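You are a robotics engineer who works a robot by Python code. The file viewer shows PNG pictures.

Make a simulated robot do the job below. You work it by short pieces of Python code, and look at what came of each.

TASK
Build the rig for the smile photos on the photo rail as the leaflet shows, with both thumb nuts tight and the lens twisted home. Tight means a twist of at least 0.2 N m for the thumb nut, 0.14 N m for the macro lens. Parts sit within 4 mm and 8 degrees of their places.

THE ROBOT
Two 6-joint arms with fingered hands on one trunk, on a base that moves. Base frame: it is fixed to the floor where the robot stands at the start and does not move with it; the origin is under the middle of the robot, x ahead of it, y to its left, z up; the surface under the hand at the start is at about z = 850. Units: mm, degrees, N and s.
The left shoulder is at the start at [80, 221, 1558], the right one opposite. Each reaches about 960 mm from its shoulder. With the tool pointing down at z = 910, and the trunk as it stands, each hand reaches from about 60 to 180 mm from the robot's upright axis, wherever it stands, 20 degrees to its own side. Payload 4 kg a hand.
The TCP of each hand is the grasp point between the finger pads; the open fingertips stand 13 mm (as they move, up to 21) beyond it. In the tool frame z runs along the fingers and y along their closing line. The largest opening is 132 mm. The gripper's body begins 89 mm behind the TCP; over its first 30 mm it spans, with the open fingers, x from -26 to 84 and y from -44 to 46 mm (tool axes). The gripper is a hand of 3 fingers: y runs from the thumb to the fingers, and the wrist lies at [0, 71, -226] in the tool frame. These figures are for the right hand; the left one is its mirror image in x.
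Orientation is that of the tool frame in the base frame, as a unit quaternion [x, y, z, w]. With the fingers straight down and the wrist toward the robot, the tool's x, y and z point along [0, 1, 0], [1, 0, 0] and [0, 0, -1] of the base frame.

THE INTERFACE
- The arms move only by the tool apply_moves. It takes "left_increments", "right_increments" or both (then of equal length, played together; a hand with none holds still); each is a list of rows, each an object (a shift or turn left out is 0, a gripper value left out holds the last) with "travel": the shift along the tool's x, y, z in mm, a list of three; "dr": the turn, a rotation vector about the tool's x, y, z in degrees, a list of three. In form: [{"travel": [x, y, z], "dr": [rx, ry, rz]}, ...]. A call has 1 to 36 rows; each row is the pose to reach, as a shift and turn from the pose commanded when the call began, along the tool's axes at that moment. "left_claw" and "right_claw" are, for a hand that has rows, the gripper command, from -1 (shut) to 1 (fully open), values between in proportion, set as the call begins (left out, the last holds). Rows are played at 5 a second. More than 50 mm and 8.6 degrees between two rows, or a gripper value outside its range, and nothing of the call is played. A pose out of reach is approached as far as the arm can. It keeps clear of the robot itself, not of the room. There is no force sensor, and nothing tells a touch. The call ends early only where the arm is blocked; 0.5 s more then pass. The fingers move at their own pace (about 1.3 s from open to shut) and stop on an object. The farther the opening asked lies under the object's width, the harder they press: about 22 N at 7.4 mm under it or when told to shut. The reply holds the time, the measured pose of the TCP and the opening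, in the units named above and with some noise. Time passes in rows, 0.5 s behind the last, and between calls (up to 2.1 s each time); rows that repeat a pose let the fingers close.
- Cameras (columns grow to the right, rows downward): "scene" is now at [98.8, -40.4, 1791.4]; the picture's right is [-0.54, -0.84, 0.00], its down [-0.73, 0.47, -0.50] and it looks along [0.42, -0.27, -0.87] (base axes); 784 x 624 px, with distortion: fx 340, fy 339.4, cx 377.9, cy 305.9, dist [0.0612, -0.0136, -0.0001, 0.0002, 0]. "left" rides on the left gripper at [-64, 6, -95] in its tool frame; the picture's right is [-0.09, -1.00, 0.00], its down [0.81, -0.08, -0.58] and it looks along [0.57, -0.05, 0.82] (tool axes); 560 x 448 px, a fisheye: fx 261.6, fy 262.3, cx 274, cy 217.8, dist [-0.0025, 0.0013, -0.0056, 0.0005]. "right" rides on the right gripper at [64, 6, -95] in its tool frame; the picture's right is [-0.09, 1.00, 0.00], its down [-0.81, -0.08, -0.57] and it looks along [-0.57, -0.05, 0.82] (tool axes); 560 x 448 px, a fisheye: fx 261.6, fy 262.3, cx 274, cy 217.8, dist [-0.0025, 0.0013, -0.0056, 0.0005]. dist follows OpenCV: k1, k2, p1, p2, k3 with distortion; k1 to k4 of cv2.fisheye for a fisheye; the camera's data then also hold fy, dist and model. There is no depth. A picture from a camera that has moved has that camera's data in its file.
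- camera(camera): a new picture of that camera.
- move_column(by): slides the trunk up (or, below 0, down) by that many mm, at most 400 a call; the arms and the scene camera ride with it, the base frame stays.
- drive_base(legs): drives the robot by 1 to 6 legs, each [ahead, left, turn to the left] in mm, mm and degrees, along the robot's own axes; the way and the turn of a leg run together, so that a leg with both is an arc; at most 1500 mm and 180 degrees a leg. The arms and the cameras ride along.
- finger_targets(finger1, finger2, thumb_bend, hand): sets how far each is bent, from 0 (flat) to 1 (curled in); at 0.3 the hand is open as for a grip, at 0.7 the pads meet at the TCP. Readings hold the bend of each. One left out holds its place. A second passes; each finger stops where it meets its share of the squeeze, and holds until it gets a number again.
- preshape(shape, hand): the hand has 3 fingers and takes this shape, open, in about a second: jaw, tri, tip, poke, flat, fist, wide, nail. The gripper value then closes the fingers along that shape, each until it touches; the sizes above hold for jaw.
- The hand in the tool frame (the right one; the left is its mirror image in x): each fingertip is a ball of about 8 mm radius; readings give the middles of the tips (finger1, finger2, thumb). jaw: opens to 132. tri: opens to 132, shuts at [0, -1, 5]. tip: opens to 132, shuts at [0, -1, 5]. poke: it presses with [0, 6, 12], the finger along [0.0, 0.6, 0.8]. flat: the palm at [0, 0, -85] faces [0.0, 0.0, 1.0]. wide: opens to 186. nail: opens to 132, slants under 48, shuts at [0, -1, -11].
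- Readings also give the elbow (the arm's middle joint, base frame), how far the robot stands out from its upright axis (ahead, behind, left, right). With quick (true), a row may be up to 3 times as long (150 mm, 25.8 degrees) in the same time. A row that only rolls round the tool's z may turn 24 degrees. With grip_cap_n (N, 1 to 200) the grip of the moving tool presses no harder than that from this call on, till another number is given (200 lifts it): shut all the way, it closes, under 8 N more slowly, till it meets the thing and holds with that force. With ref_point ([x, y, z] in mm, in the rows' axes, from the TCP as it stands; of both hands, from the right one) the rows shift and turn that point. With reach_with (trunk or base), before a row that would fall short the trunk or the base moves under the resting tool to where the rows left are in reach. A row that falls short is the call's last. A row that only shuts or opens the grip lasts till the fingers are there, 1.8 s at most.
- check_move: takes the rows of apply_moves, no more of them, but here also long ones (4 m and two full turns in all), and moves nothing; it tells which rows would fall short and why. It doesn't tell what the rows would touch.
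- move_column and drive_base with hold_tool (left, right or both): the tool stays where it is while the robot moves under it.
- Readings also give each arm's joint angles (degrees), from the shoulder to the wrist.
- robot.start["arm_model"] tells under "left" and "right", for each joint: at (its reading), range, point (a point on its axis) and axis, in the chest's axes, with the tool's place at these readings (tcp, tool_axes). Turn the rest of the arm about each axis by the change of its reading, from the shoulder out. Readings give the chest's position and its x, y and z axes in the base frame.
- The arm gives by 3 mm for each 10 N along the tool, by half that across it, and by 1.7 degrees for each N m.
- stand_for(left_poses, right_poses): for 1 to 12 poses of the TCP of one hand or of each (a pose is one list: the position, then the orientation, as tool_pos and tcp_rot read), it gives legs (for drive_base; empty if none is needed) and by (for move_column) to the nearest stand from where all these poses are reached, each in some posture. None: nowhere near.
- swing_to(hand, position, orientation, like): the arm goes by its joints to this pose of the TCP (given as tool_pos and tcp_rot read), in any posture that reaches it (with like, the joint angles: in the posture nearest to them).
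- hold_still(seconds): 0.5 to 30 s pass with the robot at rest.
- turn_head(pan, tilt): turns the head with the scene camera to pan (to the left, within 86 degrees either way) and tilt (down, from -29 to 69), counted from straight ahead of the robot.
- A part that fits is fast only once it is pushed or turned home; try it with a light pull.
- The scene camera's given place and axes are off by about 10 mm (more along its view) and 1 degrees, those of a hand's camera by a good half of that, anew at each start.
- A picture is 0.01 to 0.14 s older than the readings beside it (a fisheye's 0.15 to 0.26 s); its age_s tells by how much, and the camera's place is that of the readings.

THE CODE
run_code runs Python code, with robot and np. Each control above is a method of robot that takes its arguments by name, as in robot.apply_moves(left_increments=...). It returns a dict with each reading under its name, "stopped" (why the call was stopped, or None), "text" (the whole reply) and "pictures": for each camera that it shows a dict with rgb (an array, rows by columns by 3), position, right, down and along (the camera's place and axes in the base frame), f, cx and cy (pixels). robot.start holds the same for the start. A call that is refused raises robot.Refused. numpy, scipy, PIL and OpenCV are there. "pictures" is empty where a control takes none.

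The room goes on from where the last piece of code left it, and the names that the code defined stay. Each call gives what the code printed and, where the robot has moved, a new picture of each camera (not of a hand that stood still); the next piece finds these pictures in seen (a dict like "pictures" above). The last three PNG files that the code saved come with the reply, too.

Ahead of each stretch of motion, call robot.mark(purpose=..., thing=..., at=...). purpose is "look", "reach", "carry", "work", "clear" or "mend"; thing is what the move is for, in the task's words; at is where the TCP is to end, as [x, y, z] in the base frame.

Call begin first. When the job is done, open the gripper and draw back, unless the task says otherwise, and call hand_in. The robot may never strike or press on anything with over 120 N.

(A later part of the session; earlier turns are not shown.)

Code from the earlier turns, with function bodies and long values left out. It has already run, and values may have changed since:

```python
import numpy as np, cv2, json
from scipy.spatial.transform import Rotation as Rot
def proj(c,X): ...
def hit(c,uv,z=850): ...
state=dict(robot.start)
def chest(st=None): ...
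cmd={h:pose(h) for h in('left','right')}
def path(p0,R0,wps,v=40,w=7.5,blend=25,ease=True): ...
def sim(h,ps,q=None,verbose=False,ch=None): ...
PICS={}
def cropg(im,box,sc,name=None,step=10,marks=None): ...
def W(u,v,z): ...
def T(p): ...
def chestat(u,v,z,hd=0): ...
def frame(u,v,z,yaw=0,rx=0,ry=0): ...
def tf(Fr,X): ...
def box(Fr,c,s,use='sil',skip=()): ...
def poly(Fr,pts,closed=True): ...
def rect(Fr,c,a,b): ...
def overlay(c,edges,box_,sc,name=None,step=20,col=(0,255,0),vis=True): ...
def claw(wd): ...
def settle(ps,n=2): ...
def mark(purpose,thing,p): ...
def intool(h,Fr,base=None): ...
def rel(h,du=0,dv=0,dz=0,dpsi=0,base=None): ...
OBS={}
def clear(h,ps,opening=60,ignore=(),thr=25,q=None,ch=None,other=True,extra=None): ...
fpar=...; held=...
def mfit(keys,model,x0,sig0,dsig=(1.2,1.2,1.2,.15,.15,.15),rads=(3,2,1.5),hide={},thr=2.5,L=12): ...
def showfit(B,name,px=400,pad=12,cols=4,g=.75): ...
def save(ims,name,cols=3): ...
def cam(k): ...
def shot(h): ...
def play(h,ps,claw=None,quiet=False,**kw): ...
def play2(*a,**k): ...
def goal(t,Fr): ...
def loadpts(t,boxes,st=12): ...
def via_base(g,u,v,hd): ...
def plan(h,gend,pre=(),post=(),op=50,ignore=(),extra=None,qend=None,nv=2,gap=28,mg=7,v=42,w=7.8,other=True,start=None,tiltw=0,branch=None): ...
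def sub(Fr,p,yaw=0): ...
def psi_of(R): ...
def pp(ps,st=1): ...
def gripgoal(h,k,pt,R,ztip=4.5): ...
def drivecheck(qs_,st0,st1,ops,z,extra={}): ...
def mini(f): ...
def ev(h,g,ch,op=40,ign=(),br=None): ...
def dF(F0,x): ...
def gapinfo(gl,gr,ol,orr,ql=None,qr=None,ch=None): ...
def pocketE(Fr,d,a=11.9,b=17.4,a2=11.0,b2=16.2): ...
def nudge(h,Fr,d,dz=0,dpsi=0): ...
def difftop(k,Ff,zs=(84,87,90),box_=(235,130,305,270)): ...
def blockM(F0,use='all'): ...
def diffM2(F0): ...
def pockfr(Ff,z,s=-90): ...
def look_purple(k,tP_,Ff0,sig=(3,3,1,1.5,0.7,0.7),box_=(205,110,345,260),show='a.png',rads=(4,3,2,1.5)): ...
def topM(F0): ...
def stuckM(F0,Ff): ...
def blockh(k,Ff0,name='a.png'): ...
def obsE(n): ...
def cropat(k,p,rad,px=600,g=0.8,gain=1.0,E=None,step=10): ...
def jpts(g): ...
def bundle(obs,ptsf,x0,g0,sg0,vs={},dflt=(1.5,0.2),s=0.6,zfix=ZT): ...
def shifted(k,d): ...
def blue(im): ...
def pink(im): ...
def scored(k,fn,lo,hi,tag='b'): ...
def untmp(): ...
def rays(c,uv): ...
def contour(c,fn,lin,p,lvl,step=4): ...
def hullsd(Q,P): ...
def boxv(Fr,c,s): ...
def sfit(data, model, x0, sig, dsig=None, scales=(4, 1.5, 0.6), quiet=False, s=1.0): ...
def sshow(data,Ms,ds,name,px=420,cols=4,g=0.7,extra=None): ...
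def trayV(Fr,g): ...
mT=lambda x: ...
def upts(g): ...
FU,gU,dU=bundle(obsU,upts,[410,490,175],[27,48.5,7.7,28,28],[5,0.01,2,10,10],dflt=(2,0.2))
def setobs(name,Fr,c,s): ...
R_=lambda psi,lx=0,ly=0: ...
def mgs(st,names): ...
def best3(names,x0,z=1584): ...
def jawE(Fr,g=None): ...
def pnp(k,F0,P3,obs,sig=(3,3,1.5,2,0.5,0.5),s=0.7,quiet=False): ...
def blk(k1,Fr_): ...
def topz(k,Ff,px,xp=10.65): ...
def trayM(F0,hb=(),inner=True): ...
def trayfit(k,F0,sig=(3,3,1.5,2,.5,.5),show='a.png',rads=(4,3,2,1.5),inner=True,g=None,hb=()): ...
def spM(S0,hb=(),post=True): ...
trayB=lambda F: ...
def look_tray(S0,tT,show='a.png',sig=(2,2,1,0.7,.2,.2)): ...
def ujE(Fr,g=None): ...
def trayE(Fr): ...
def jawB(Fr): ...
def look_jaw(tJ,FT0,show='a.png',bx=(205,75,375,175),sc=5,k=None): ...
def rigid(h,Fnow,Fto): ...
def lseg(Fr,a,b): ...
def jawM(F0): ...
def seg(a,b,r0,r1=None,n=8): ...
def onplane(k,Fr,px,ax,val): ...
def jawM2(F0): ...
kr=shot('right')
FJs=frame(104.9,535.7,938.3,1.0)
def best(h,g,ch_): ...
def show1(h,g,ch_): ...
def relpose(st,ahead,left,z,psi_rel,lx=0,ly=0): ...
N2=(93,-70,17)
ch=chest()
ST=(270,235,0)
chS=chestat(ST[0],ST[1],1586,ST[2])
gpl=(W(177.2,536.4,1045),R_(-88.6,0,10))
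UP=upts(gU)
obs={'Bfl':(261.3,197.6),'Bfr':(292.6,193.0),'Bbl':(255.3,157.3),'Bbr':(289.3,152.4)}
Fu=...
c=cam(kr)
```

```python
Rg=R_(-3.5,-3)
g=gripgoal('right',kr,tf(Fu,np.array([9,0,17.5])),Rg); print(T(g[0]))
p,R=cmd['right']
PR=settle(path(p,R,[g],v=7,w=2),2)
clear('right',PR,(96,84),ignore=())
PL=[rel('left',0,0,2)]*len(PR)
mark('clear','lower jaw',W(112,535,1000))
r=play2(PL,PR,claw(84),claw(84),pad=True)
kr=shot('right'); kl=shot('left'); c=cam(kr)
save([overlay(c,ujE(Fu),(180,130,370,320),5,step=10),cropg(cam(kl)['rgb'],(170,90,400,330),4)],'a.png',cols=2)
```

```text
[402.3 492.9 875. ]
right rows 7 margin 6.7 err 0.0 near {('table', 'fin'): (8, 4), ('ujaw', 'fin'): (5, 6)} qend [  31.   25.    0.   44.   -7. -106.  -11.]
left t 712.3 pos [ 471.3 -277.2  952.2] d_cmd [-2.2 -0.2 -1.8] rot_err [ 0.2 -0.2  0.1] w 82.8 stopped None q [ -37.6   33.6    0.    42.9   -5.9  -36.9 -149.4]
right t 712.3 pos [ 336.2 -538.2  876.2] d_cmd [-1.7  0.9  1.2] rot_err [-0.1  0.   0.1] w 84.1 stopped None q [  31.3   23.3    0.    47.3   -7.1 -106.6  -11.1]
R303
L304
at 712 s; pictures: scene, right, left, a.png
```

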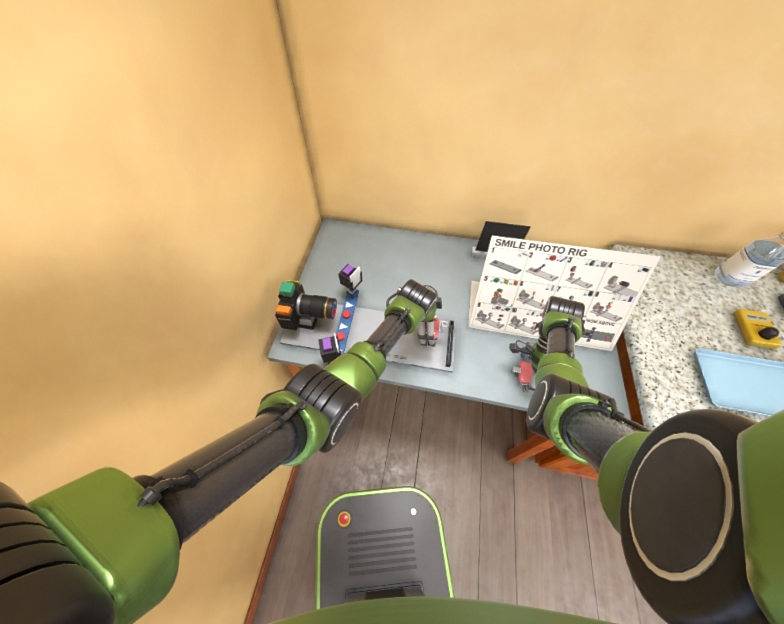

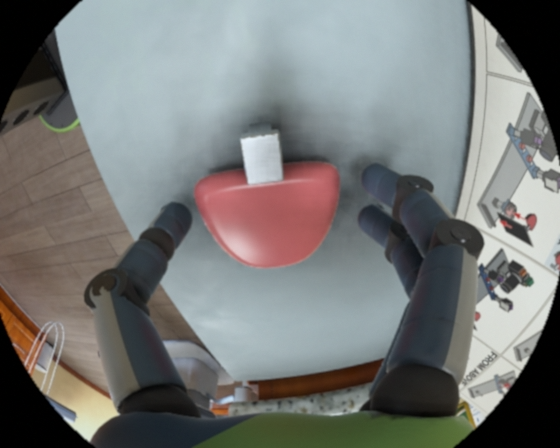

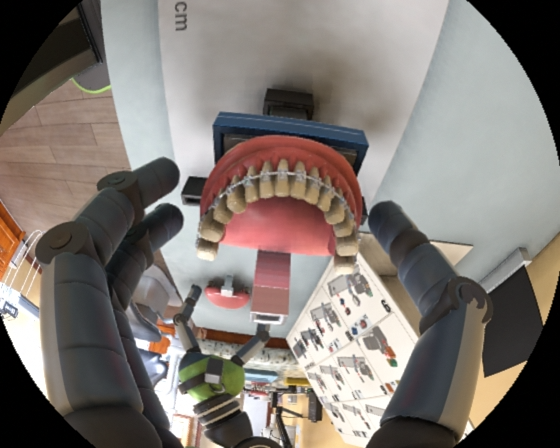

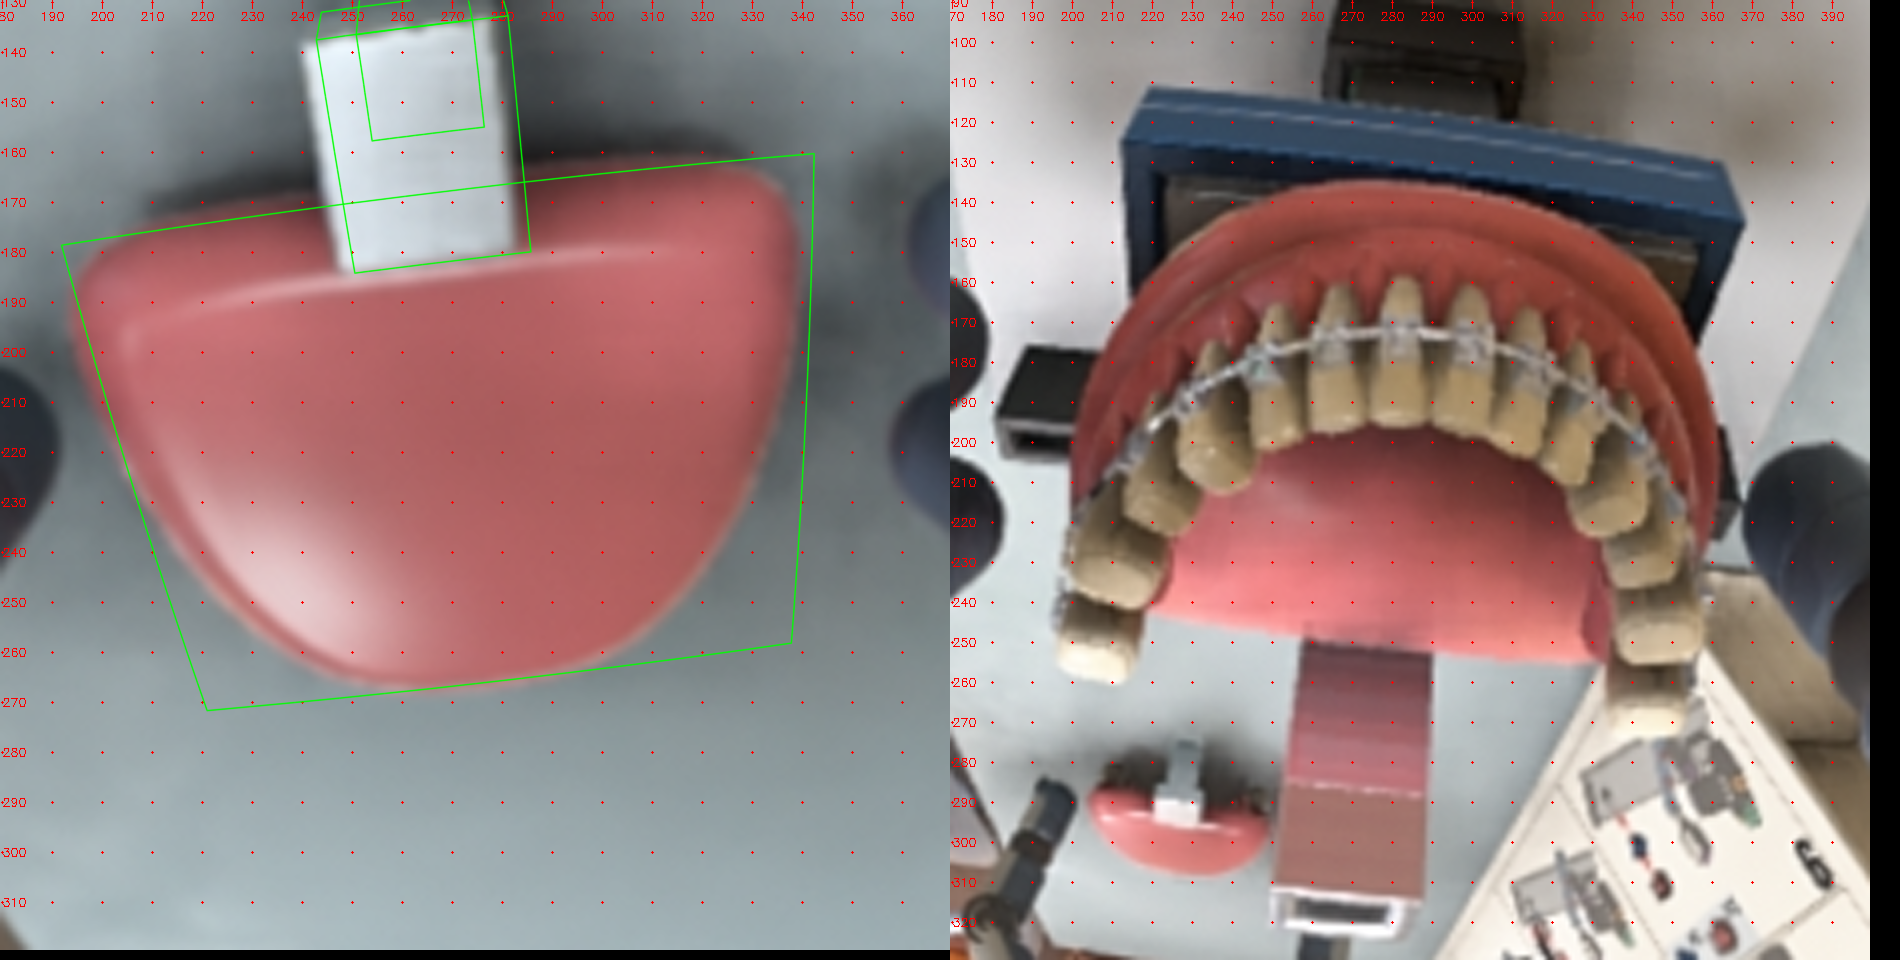

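```python
def ujM(F0):
    def m(x):
        Fr=dF(F0,x); x0,x1,s,z0,z1=gU
        E=lseg(Fr,(x0,s,z0),(x1,s,z1))+lseg(Fr,(x0,-s,z0),(x1,-s,z1))+lseg(Fr,(x0,s,z0),(x0,-s,z0))+lseg(Fr,(x1,s,z1),(x1,-s,z1))
        return E,[]
    return m
x,B=mfit([kr],ujM(Fu),[0]*6,(2,2,1.5,1.5,.3,.3),dsig=(),rads=(4,3,2,1.5),L=6)
Fu2=dF(Fu,x); tu=intool('right',Fu2,PICS[kr]['base']); print(fpar(Fu2), tu[0]+tu[1]@np.array([9,0,17.5]), tu[1].round(2))
print(state['right_fingertips'])
showfit(B,'a.png',500)
```

```text
n,med px [(45, 0.19)]
x [-0.4  1.  -0.1  0.4  0.  -0. ]
sd [0.2 0.3 0.6 0.4 0.3 0.3]
[412.2 488.4 851.6 177.    0.   -0. ] [-1.5 -2.3  6.8] [[ 1.  -0.  -0. ]
 [-0.  -1.   0.1]
 [-0.  -0.1 -1. ]]
[[12.7, 50.0, 4.6], [-12.4, 50.1, 5.2], [0.1, -51.2, 4.1]]
at 712 s; pictures: a.png
```

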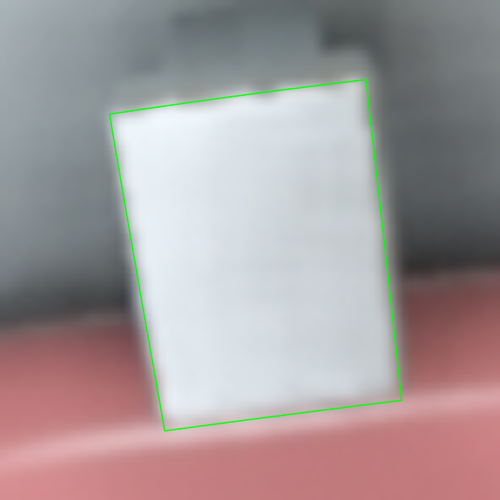

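```python
mark('reach','upper jaw',W(403,490,873))
p,R=cmd['right']
g=(p+R@np.array([-1.0,-1.7,2.3]),R)
play('right',[g,g])
gpk=relpose(N2,320,280,1100,-120); print(T(gpk[0]))
pl=plan('left',gpk,pre=[rel('left',0,0,55)],op=84,ignore=('tray','trayc','postR'),gap=35)
pp(pl); clear('left',pl,84)
```

```text
right t 713.1 pos [ 335.  -538.7  873.2] d_cmd [-1.   0.7  0.6] rot_err [-0.1 -0.1  0. ] w 84.1 stopped None q [  31.5   23.2    0.    47.    -7.2 -106.2  -11.3]
[-268.3  154.2 1100. ]
plan 3s 16 [(111, 537, 968), (54, 491, 1044), (-30, 402, 1068), (-117, 311, 1073), (-205, 223, 1091), (-268, 154, 1100)]
0 [111. 537. 968.] [ 0.2 -0.  -1. ] -179.0
1 [ 109.  536. 1005.] [ 0.2 -0.  -1. ] -179.0
2 [  83.  516. 1027.] [ 0.2 -0.  -1. ] -174.0
3 [  54.  491. 1044.] [ 0.2 -0.  -1. ] -168.5
4 [  26.  463. 1058.] [ 0.2 -0.  -1. ] -162.8
5 [  -2.  433. 1065.] [ 0.2  0.  -1. ] -157.0
6 [ -30.  402. 1068.] [ 0.2  0.  -1. ] -151.2
7 [ -59.  372. 1068.] [ 0.1  0.  -1. ] -145.5
8 [ -88.  341. 1069.] [ 0.1  0.  -1. ] -139.8
9 [-117.  311. 1073.] [ 0.1  0.  -1. ] -134.0
10 [-145.  281. 1080.] [ 0.1  0.  -1. ] -128.2
11 [-175.  252. 1086.] [ 0.1  0.  -1. ] -122.3
12 [-205.  223. 1091.] [ 0.  0. -1.] -116.4
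13 [-235.  194. 1095.] [ 0.  0. -1.] -110.5
14 [-260.  165. 1099.] [ 0.  0. -1.] -105.0
15 [-268.  154. 1100.] [-0.  0. -1.] -103.0
left rows 16 margin 9.3 err 0.0 near {('tray', 'fin'): (19, 0), ('ljaw', 'fin'): (8, 0)} qend [  -1.  -25.    0.  138.  -34.  -90. -126.]
at 713 s; pictures: scene
```

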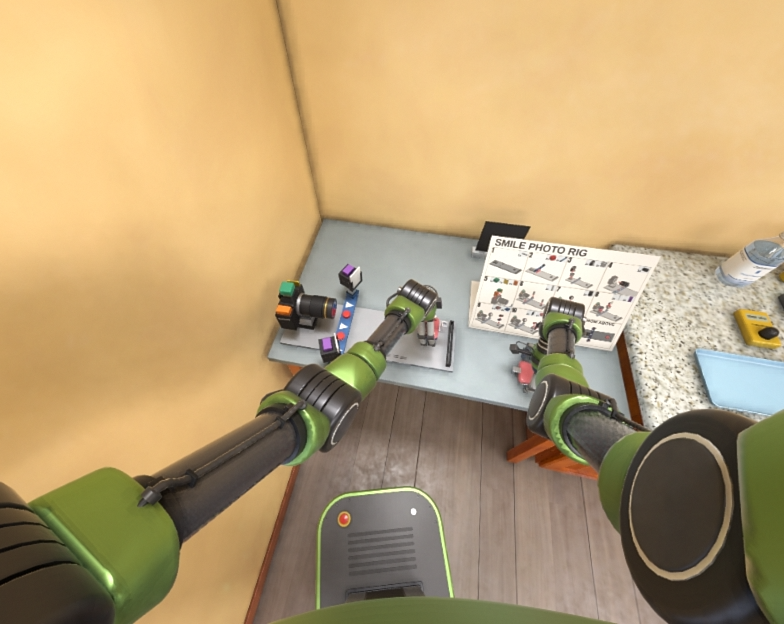

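```python
mark('clear','lower jaw',gpk[0])
PL=settle(pl,1)
r=play2(PL,[cmd['right']]*len(PL),None,-1,pad=True,grip_cap_n=16)
kr=shot('right'); print(state['right_fingertips'])
x,B=mfit([kr],ujM(Fu2),[0]*6,(3,3,1.5,3,1,1),dsig=(),rads=(6,4,3,2,1.5),L=6)
Fu3=dF(Fu2,x); tu=intool('right',Fu3,PICS[kr]['base']); print(fpar(Fu3), tu[0]+tu[1]@np.array([9,0,17.5]), tu[1].round(2))
save([overlay(cam(kr),ujE(Fu3),(180,110,370,290),5,step=10)],'a.png')
```

```text
left t 717.2 pos [ 226.4  205.4 1098.3] d_cmd [-5.6  0.7 -1.7] rot_err [-0.1  0.1 -0.2] w 82.9 stopped None q [  -0.3  -26.8    0.   138.6  -34.   -89.4 -126.1]
right t 717.2 pos [ 334.  -538.7  872.8] d_cmd [-2.   0.7  0.2] rot_err [-0.1 -0.1  0. ] w 59.7 stopped None q [  31.4   23.6    0.    46.3   -7.2 -105.9  -11.2]
R305
[[12.4, 40.3, 4.5], [-11.9, 36.1, 5.1], [-0.7, -37.5, 3.1]]
n,med px [(56, 0.3)]
x [ 1.2 -1.9 -1.7 -0.   0.4 -2.2]
sd [0.5 0.5 0.4 0.3 0.9 0.7]
[411.1 490.3 849.9 176.9   0.4  -2.3] [0.8 1.  4.8] [[ 1.  -0.  -0. ]
 [-0.  -1.   0.1]
 [-0.  -0.1 -1. ]]
at 717 s; pictures: scene, right, left, a.png
```

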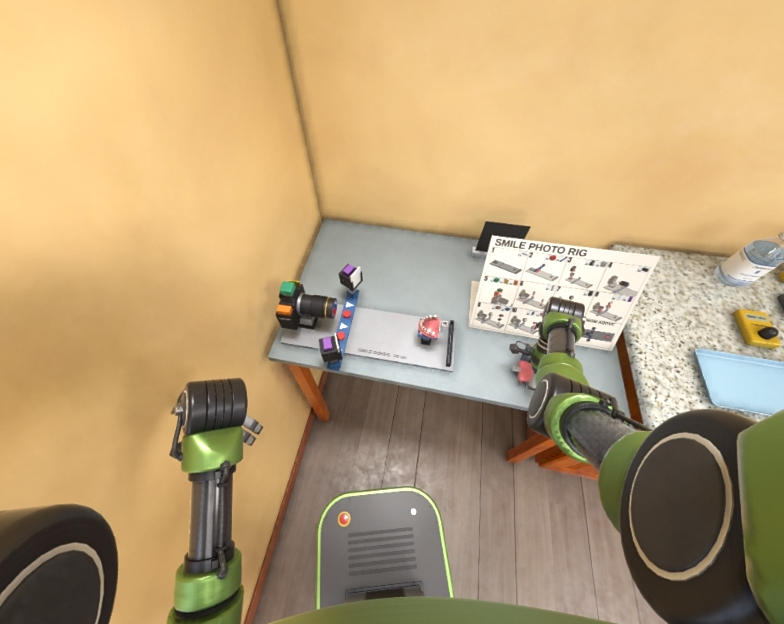

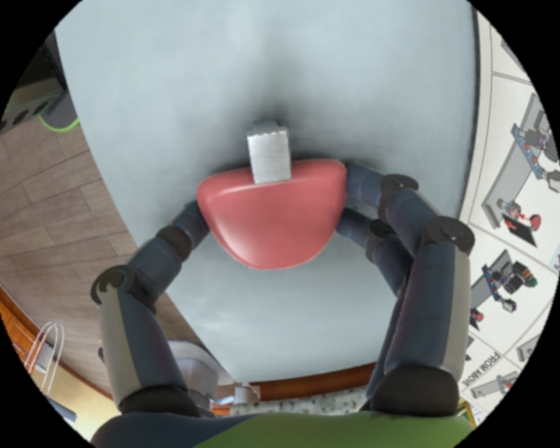

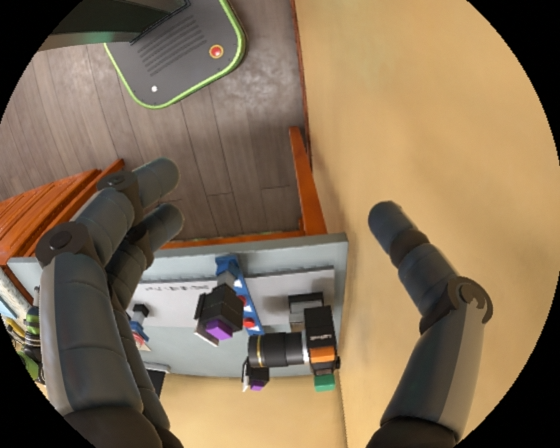

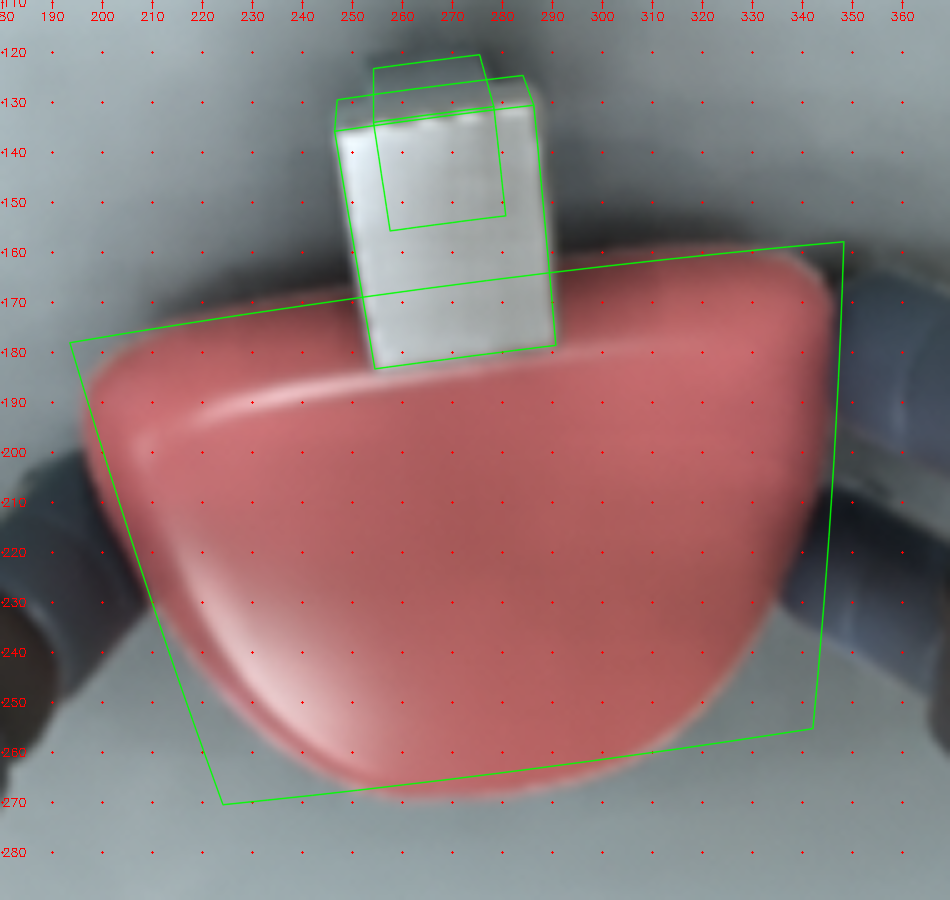

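```python
import cv2
def pinkcont(k,seed,lvl=None,up_=4):
    im=cam(k)['rgb'].astype(np.float32)
    lin=(im/255)**2.2
    s=(lin[...,0]-0.5*(lin[...,1]+lin[...,2]))/(lin.sum(-1)+0.05)
    S=cv2.resize(cv2.GaussianBlur(s,(0,0),0.6),None,fx=up_,fy=up_,interpolation=cv2.INTER_CUBIC)
    m=(S>(lvl or 0.17)).astype(np.uint8)
    cs,_=cv2.findContours(m,cv2.RETR_EXTERNAL,cv2.CHAIN_APPROX_NONE)
    cs=[c_ for c_ in cs if cv2.pointPolygonTest(c_,(seed[0]*up_,seed[1]*up_),False)>0]
    return (cs[0][:,0,:]+0.5)/up_-0.5
P=pinkcont('R303',(270,220))
c=cam('R303'); a=np.array(c['position'])
def onz(k,Fr,px,z):
    c=cam(k); a=np.array(c['position']); b=hit(c,px,700.); d=b-a
    al=Fr[1].T@(a-Fr[0]); dl=Fr[1].T@d; s=(z-al[2])/dl[2]; return al+s*dl
OUT=np.array([onz('R303',Fu2,p,20.5) for p in P[::8]])
OUT0=np.array([onz('R302',Fu,p,20.5) for p in pinkcont('R302',(270,230))[::8]])
OUT1=np.array([onz('R284',FU,p,20.5) for p in pinkcont('R284',(100,75))[::8]])
im=np.full((800,800,3),255,np.uint8)
for O,col in ((OUT,(255,0,0)),(OUT0,(0,160,0)),(OUT1,(0,0,255))):
    for p in O: cv2.circle(im,(int(400+p[1]*10),int(400-p[0]*10)),2,col,-1)
for i in range(-30,40,10):
    cv2.line(im,(0,400-i*10),(800,400-i*10),(200,200,200),1); cv2.line(im,(400+i*10,0),(400+i*10,800),(200,200,200),1)
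save([im],'a.png')
```

```text
at 717 s; pictures: a.png
```

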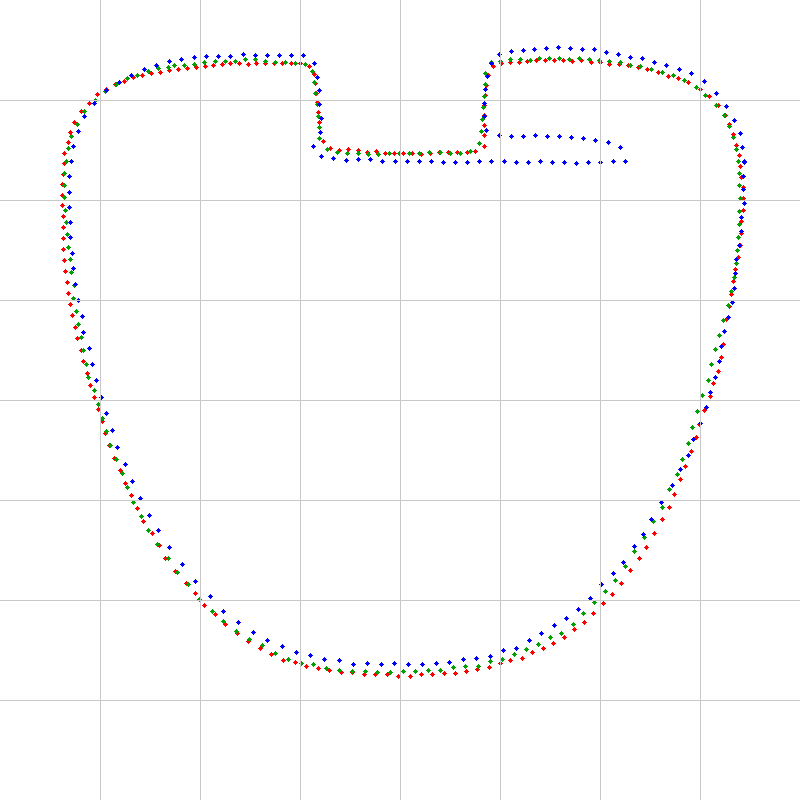

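```python
keep=[p for p in OUT if not (abs(p[1])<11 and p[0]>20)]
# order is kept from the contour; split at the notch
idx=[i for i,p in enumerate(OUT) if not (abs(p[1])<11 and p[0]>20)]
gaps=[j for j in range(len(idx)-1) if idx[j+1]-idx[j]>1]
order=(idx[gaps[0]+1:]+idx[:gaps[0]+1]) if gaps else idx
UOUT=OUT[order][::3]
def ujM2(F0,outline=True,pin=False):
    def m(x):
        Fr=dF(F0,x); E,_=ujM(Fr)(np.zeros(6))
        if outline: E=E+poly(Fr,[tuple(p) for p in UOUT],False)
        if pin: E=E+lseg(Fr,(46,-5,0),(46,5,0))+lseg(Fr,(46,-5,0),(46,-5,8))+lseg(Fr,(46,5,0),(46,5,8))
        return E,[]
    return m
x,B=mfit(['R303'],ujM2(Fu2),[0]*6,(3,3,2,3,2,2),dsig=(),rads=(3,2,1.5),L=4); Fref=dF(Fu2,x); print(fpar(Fref))
x,B=mfit([kr],ujM2(Fu3),[0]*6,(3,3,2,3,2,3),dsig=(),rads=(5,4,3,2,1.5),L=4)
Fu4=dF(Fu3,x); tU=intool('right',Fu4,PICS[kr]['base']); print(fpar(Fu4), tU[0]+tU[1]@np.array([9,0,17.5]))
showfit(B,'a.png',700)
OBS.pop('ujaw',None)
ldU=loadpts(tU,[((3,0,13),(62,66,26)),((41,0,12),(16,16,25))])
Fh=sub(FJs,(-6,0,62),0)
g=goal(tU,Fh); print(T(g[0]),psi_of(g[1]),g[1][:,2].round(2))
print(ev('right',g,chest(),60,(),-1))
ps=plan('right',g,pre=[rel('right',0,0,14)],post=[(g[0]+np.array([0,0,14.]),g[1])],op=62,extra=ldU,branch=-1,gap=25,mg=6)
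pp(ps); clear('right',ps,62,extra=ldU)
print(np.round(sim('right',ps)[1])[:,5])
```

```text
n,med px [(158, 0.25)]
x [0.3 0.1 0.5 0.  0.2 0.2]
sd [0.1 0.1 0.1 0.1 0.2 0.2]
[411.9 488.4 852.1 177.    0.3   0.1]
n,med px [(119, 0.36)]
x [-1.6 -0.8 -0.   1.  -0.3  2.3]
sd [0.3 0.1 0.3 0.1 0.2 0.3]
[412.8 491.1 849.8 178.    0.1   0. ] [-0.2  1.5  5.3]
[ 108.1  537.6 1023. ] 179.6 [-0.1  0.  -1. ]
m16 e57 j4=90 j6=-67 j7=-155 {}
plan 2s 27 [(403, 491, 885), (370, 503, 915), (334, 502, 949), (297, 505, 973), (262, 513, 989), (226, 520, 1008), (191, 525, 1026), (156, 529, 1034), (120, 535, 1036)]
0 [403. 491. 885.] [ 0.   0.1 -1. ] -3.5
1 [393. 496. 895.] [-0.   0.1 -1. ] 2.2
2 [382. 501. 904.] [-0.1  0.1 -1. ] 8.6
3 [370. 503. 915.] [-0.2  0.2 -1. ] 15.1
4 [358. 503. 927.] [-0.2  0.2 -1. ] 21.9
5 [346. 503. 939.] [-0.3  0.2 -0.9] 28.8
6 [334. 502. 949.] [-0.3  0.2 -0.9] 36.1
7 [321. 502. 959.] [-0.4  0.2 -0.9] 43.5
8 [309. 503. 967.] [-0.4  0.2 -0.9] 51.2
9 [297. 505. 973.] [-0.4  0.1 -0.9] 59.1
10 [285. 507. 979.] [-0.5  0.1 -0.9] 67.1
11 [273. 510. 984.] [-0.5  0.1 -0.9] 75.3
12 [262. 513. 989.] [-0.5  0.  -0.9] 83.6
13 [250. 516. 995.] [-0.5 -0.  -0.9] 92.0
14 [ 238.  518. 1002.] [-0.5 -0.  -0.9] 100.4
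15 [ 226.  520. 1008.] [-0.5 -0.1 -0.9] 108.7
16 [ 214.  522. 1015.] [-0.4 -0.1 -0.9] 116.8
17 [ 202.  523. 1021.] [-0.4 -0.1 -0.9] 124.7
18 [ 191.  525. 1026.] [-0.4 -0.1 -0.9] 132.3
19 [ 179.  526. 1030.] [-0.3 -0.2 -0.9] 139.7
20 [ 168.  527. 1032.] [-0.3 -0.2 -0.9] 146.8
21 [ 156.  529. 1034.] [-0.2 -0.2 -1. ] 153.7
22 [ 144.  531. 1035.] [-0.2 -0.1 -1. ] 160.5
23 [ 132.  533. 1035.] [-0.1 -0.1 -1. ] 167.1
24 [ 120.  535. 1036.] [-0.1 -0.1 -1. ] 173.7
25 [ 109.  537. 1035.] [-0.  -0.1 -1. ] 179.6
26 [ 108.  538. 1023.] [-0.  -0.1 -1. ] 179.6
right rows 27 margin 6.1 err 0.0 near {('table', 'fin'): (19, 0), ('table', 'load'): (10, 0), ('ljpost', 'load'): (16, 26)} qend [  -6.   10.    0.   91.  -15.  -67. -155.]
[-108. -109. -109. -109. -109. -108. -107. -106. -105. -103. -101.  -99.  -97.  -96.  -94.  -92.  -91.  -89.  -87.  -85.  -83.  -80.  -78.  -75.  -72.  -69.  -67.]
at 717 s; pictures: a.png
```

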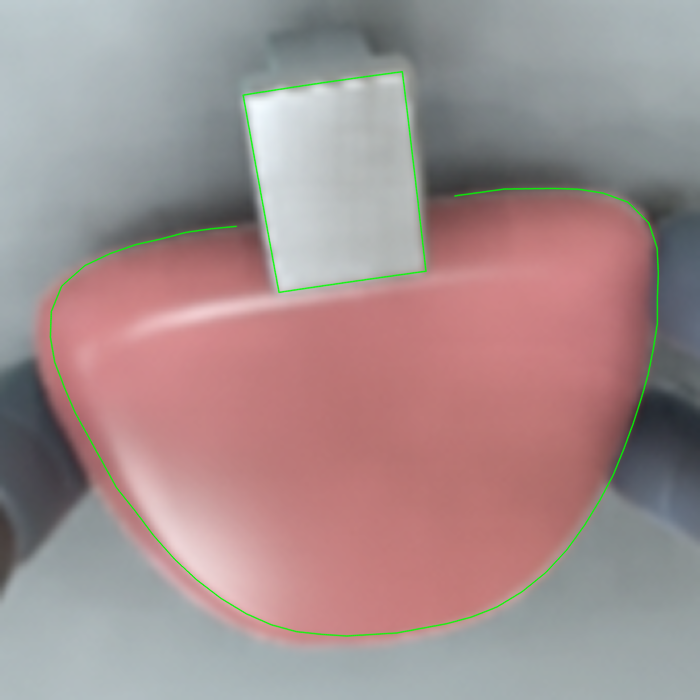

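```python
from scipy.optimize import least_squares
from scipy.spatial import cKDTree
UFULL=OUT[order]
UD=np.vstack([UFULL[i]+(UFULL[i+1]-UFULL[i])*s for i in range(len(UFULL)-1) for s in np.linspace(0,1,8,endpoint=False)])
def projm(c,Fr,Pts): return np.array([np.ravel(proj(c,tf(Fr,p)))[:2] for p in Pts]) if False else np.asarray(proj(c,Fr[0]+Pts@Fr[1].T))[:,:2]
def ujfit(k,F0,seed=(270,220),sig=(3,3,2,3,3,3),show='a.png',maxd=5):
    c=cam(k)
    x,B=mfit([k],ujM(F0),[0]*6,(2,2,1.5,2,.5,.5),dsig=(),rads=(4,3,2,1.5),L=5)
    BP=np.array(list(UP.values())); bo=projm(c,dF(F0,x),BP)
    P=pinkcont(k,seed)[::6]
    x=np.zeros(6)
    for it,md in enumerate((maxd,3,2)):
        q=projm(c,dF(F0,x),UD); d,i=cKDTree(q).query(P); ok=(d<md)&(i>5)&(i<len(UD)-6)
        Pk=P[ok]; ii=i[ok]; tg=q[ii+4]-q[ii-4]; nn=np.c_[-tg[:,1],tg[:,0]]/np.linalg.norm(tg,axis=1)[:,None]
        def f(x):
            Fr=dF(F0,x); q=projm(c,Fr,UD[ii])
            return np.r_[((q-Pk)*nn).sum(1)/0.8,(projm(c,Fr,BP)-bo).ravel()/0.3,x/np.array(sig)]
        r=least_squares(f,x,loss='soft_l1'); x=r.x
    Fr=dF(F0,x); t=intool('right',Fr,PICS[k]['base'])
    print('n',ok.sum(),'/',len(P),'rms',np.sqrt(np.mean(f(x)[:ok.sum()]**2)).round(2),'pose',fpar(Fr),'in hand',t[0].round(1),(Rot.from_matrix(t[1]@np.diag([1,-1,-1.])).as_rotvec()*57.3).round(1))
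    if show: save([overlay(c,ujM2(Fr,True,True)(np.zeros(6))[0],(185,105,365,285),5,step=10)],show)
    return Fr,t
Fr0,_=ujfit('R303',Fu2,show=None)
Fu4,tU=ujfit(kr,frame(411.5,490.3,850.5,177))
ldU=loadpts(tU,[((3,0,13),(62,66,26)),((41,0,12),(16,16,25))])
g=goal(tU,Fh); print(T(g[0]),psi_of(g[1]),g[1][:,2].round(2))
p,R=cmd['right']
wps=[rel('right',0,0,13),(W(372,498,903),R_(20,-9,0)),(W(330,505,930),R_(50,-12,-3)),(W(280,512,968),R_(85,-13,-3)),(W(225,520,1010),R_(120,-10,0)),(W(165,530,1036),R_(155,-5,0)),(g[0]+np.array([0,0,12.]),g[1]),g]
ps=path(p,R,wps,v=40,w=7.6,blend=15)
pp(ps); clear('right',ps,62,extra=ldU)
print(np.round(sim('right',ps)[1])[:,5])
```

```text
n,med px [(45, 0.18)]
x [ 0.   0.  -0.1  0.   0.1 -0. ]
sd [0.3 0.3 0.6 0.4 0.5 0.5]
n 218 / 272 rms 0.09 pose [412.2 488.4 851.6 177.    0.   -0. ] in hand [-10.5  -3.1  24.3] [ 3.   0.1 -0.4]
n,med px [(56, 0.4)]
x [-0.5 -0.2 -0.3 -0.   0.1 -0.7]
sd [0.3 0.3 0.5 0.4 0.5 0.5]
n 226 / 282 rms 0.45 pose [411.7 489.3 852.1 176.9   2.6  -0.4] in hand [-8.2 -0.9 20.4] [ 5.7  0.5 -0.4]
[ 107.2  536.8 1020.6] -179.3 [-0.1  0.  -1. ]
0 [403. 491. 884.] [ 0.   0.1 -1. ] -3.5
1 [394. 493. 890.] [-0.   0.1 -1. ] 3.1
2 [385. 495. 896.] [-0.   0.1 -1. ] 10.3
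3 [375. 497. 901.] [-0.1  0.1 -1. ] 17.6
4 [365. 499. 908.] [-0.1  0.1 -1. ] 25.0
5 [354. 501. 914.] [-0.1  0.2 -1. ] 32.5
6 [344. 503. 921.] [-0.1  0.2 -1. ] 40.1
7 [333. 504. 928.] [-0.1  0.2 -1. ] 47.6
8 [323. 506. 936.] [-0.1  0.2 -1. ] 55.2
9 [312. 508. 944.] [-0.2  0.1 -1. ] 62.6
10 [301. 509. 952.] [-0.2  0.1 -1. ] 70.1
11 [291. 511. 960.] [-0.2  0.1 -1. ] 77.6
12 [280. 512. 968.] [-0.2  0.1 -1. ] 85.1
13 [268. 514. 977.] [-0.2  0.  -1. ] 92.4
14 [257. 515. 986.] [-0.2  0.  -1. ] 99.7
15 [245. 517. 994.] [-0.2 -0.  -1. ] 107.0
16 [ 234.  519. 1003.] [-0.2 -0.1 -1. ] 114.3
17 [ 222.  521. 1011.] [-0.1 -0.1 -1. ] 121.6
18 [ 210.  523. 1017.] [-0.1 -0.1 -1. ] 129.1
19 [ 197.  525. 1022.] [-0.1 -0.1 -1. ] 136.5
20 [ 184.  527. 1028.] [-0.1 -0.1 -1. ] 143.9
21 [ 171.  529. 1033.] [-0.1 -0.1 -1. ] 151.3
22 [ 157.  531. 1035.] [-0.  -0.1 -1. ] 158.7
23 [ 140.  533. 1035.] [-0.  -0.1 -1. ] 166.2
24 [ 123.  535. 1034.] [-0.  -0.1 -1. ] 173.7
25 [ 108.  537. 1032.] [-0.  -0.1 -1. ] -179.5
26 [ 107.  537. 1021.] [-0.  -0.1 -1. ] -179.3
right rows 27 margin 6.5 err 0.0 near {('table', 'fin'): (18, 0), ('table', 'load'): (11, 0), ('ljpost', 'load'): (16, 26)} qend [  -5.   12.    0.   89.  -12.  -69. -157.]
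[-108. -108. -108. -107. -106. -105. -104. -102. -101.  -99.  -98.  -96.  -95.  -94.  -92.  -91.  -90.  -89.  -86.  -84.  -82.  -79.  -77.  -75.  -72.  -71.  -69.]
at 717 s; pictures: a.png
```

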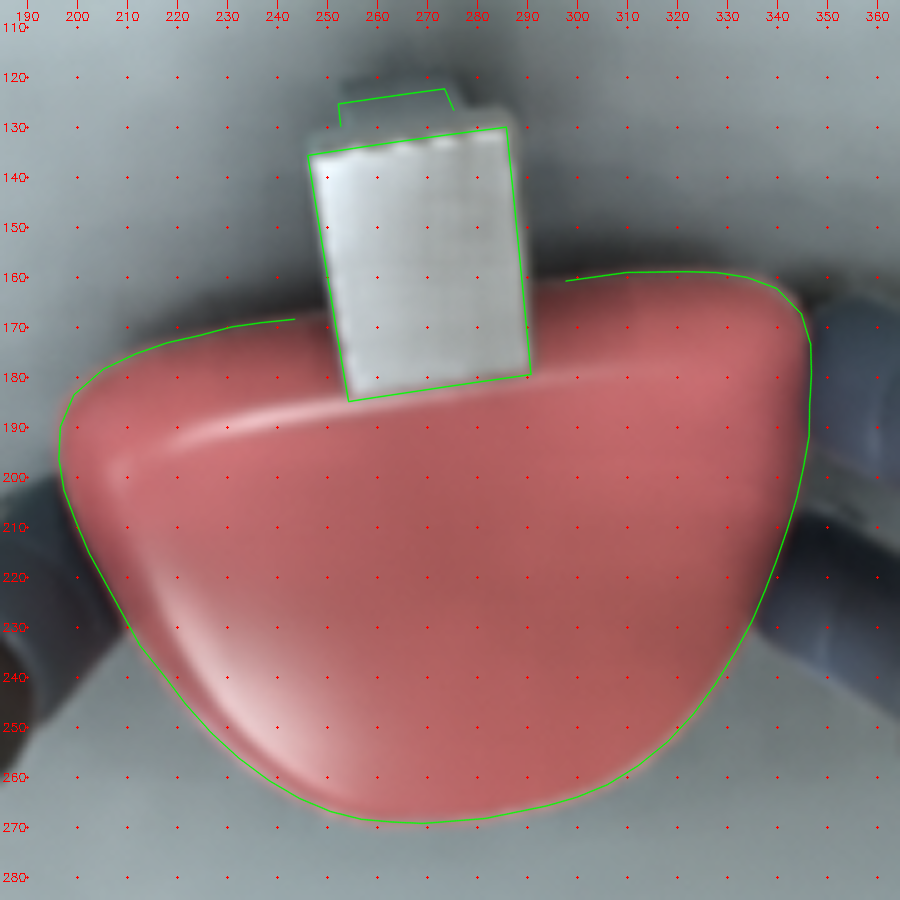

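```python
Fu5=frame(411.7,489.7,851.8,176.9,1.3,-0.3); tU=intool('right',Fu5,PICS[kr]['base'])
g=goal(tU,Fh)
wps[-2]=(g[0]+np.array([0,0,12.]),g[1]); wps[-1]=g
ps=path(p,R,wps,v=40,w=7.6,blend=15); clear('right',ps,62,extra=ldU)
mark('carry','upper jaw',W(114,536,992))
r=play('right',settle(ps,3))
kr=shot('right'); print(state['right_fingertips'])
c=cam(kr); F0=held(kr,tU)
def postJ(Fr): return box(Fr,(40.9,0,33),(15.6,15.6,26.2),'all')+rect(Fr,(40.9,0,46.1),11.2,11.2)
save([cropg(c['rgb'],(225,70,315,190),8),overlay(c,ujM2(F0,True,True)(np.zeros(6))[0]+postJ(FJs),(225,70,315,190),8,step=10)],'a.png',cols=2)
```

```text
right rows 27 margin 6.5 err 0.0 near {('table', 'fin'): (18, 0), ('table', 'load'): (11, 0), ('ljpost', 'load'): (16, 26)} qend [  -6.   11.    0.   90.  -13.  -68. -157.]
right t 724.0 pos [ 472.1 -274.9 1020.7] d_cmd [-2.  -1.3 -0.2] rot_err [ 0.1 -0.3  0. ] w 59.2 stopped None q [  -5.7    9.8    0.    91.6  -13.2  -67.8 -157. ]
R306
[[12.3, 39.2, 4.6], [-12.0, 34.9, 4.8], [-0.9, -38.5, 3.8]]
at 724 s; pictures: scene, right, a.png
```

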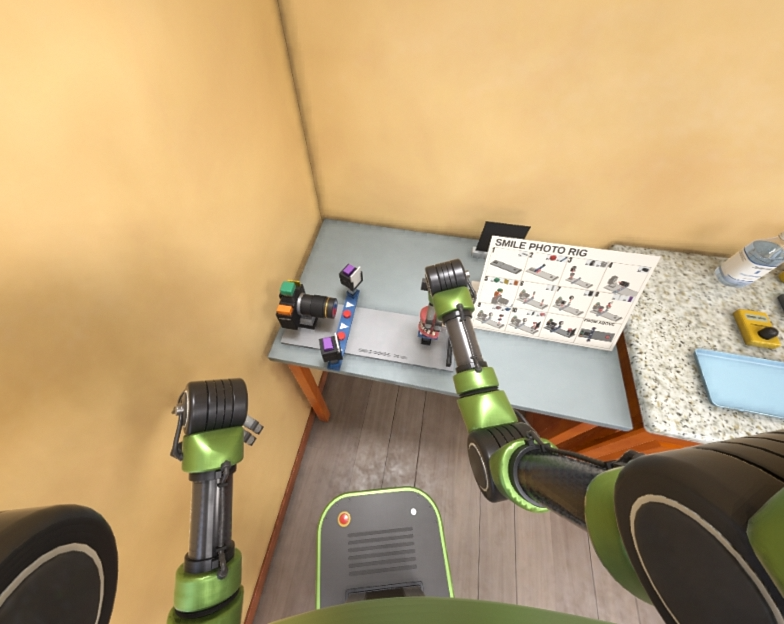

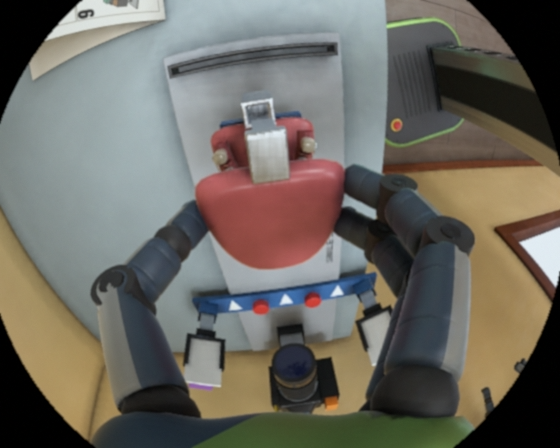

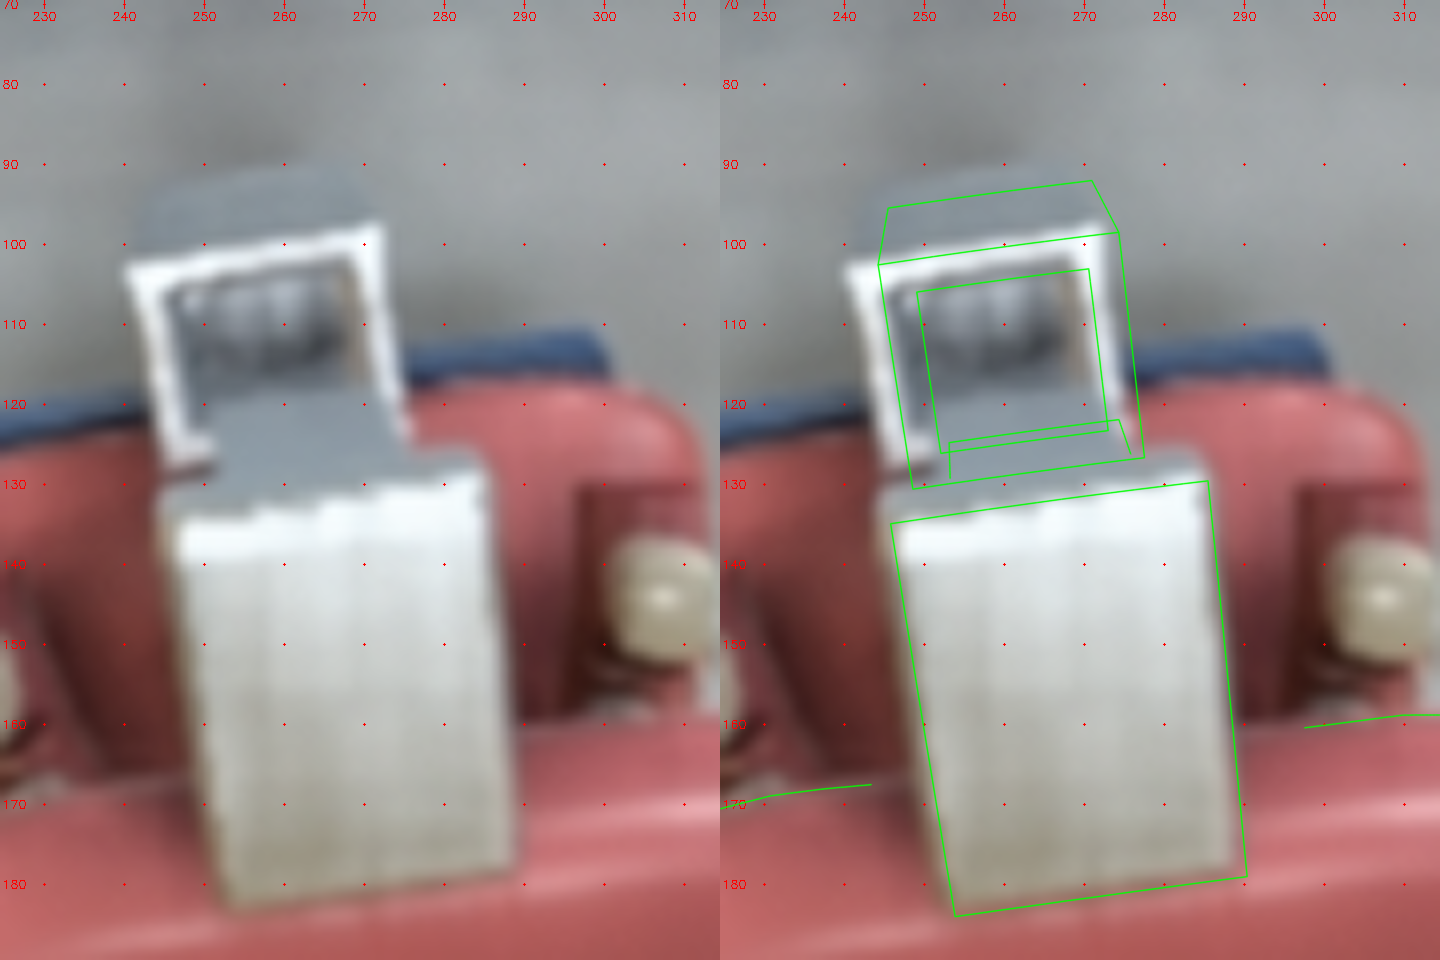

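```python
ims=[]
def gain(c,g=1.5,gm=.6):
    c=dict(c); c['rgb']=(255*np.clip(c['rgb']/255*g,0,1)**gm).astype(np.uint8); return c
for kk,Fk in [('R284',FU),('R285',FU),('R302',Fu),('R303',Fu2)]:
    x,B=mfit([kk],ujM(Fk),[0]*6,(2,2,.5,.7,.2,.2),dsig=(),rads=(3,2,1.5),L=5); Fk=dF(Fk,x)
    c=gain(cam(kk),1.3,.8); px=np.ravel(proj(c,tf(Fk,np.array([44,0,10.]))))[:2]
    b=(int(px[0]-30),int(px[1]-30),int(px[0]-30)+60,int(px[1]-30)+60)
    ims+= [cropg(c['rgb'],b,7),overlay(c,ujE(Fk)[:24],b,7,step=10)]
save(ims,'a.png',cols=4)
```

```text
n,med px [(36, 0.3)]
x [ 0.3  0.5  0.4  0.2 -0.  -0. ]
sd [0.3 0.3 0.5 0.5 0.2 0.2]
n,med px [(48, 0.14)]
x [-0.2  0.5  0.5  0.4  0.  -0. ]
sd [0.3 0.3 0.3 0.4 0.2 0.2]
n,med px [(48, 0.19)]
x [-0.1  0.2  0.7  0.1  0.   0. ]
sd [0.2 0.3 0.4 0.4 0.2 0.2]
n,med px [(46, 0.19)]
x [-0.  0. -0.  0.  0. -0.]
sd [0.2 0.2 0.4 0.3 0.2 0.2]
at 724 s; pictures: a.png
```

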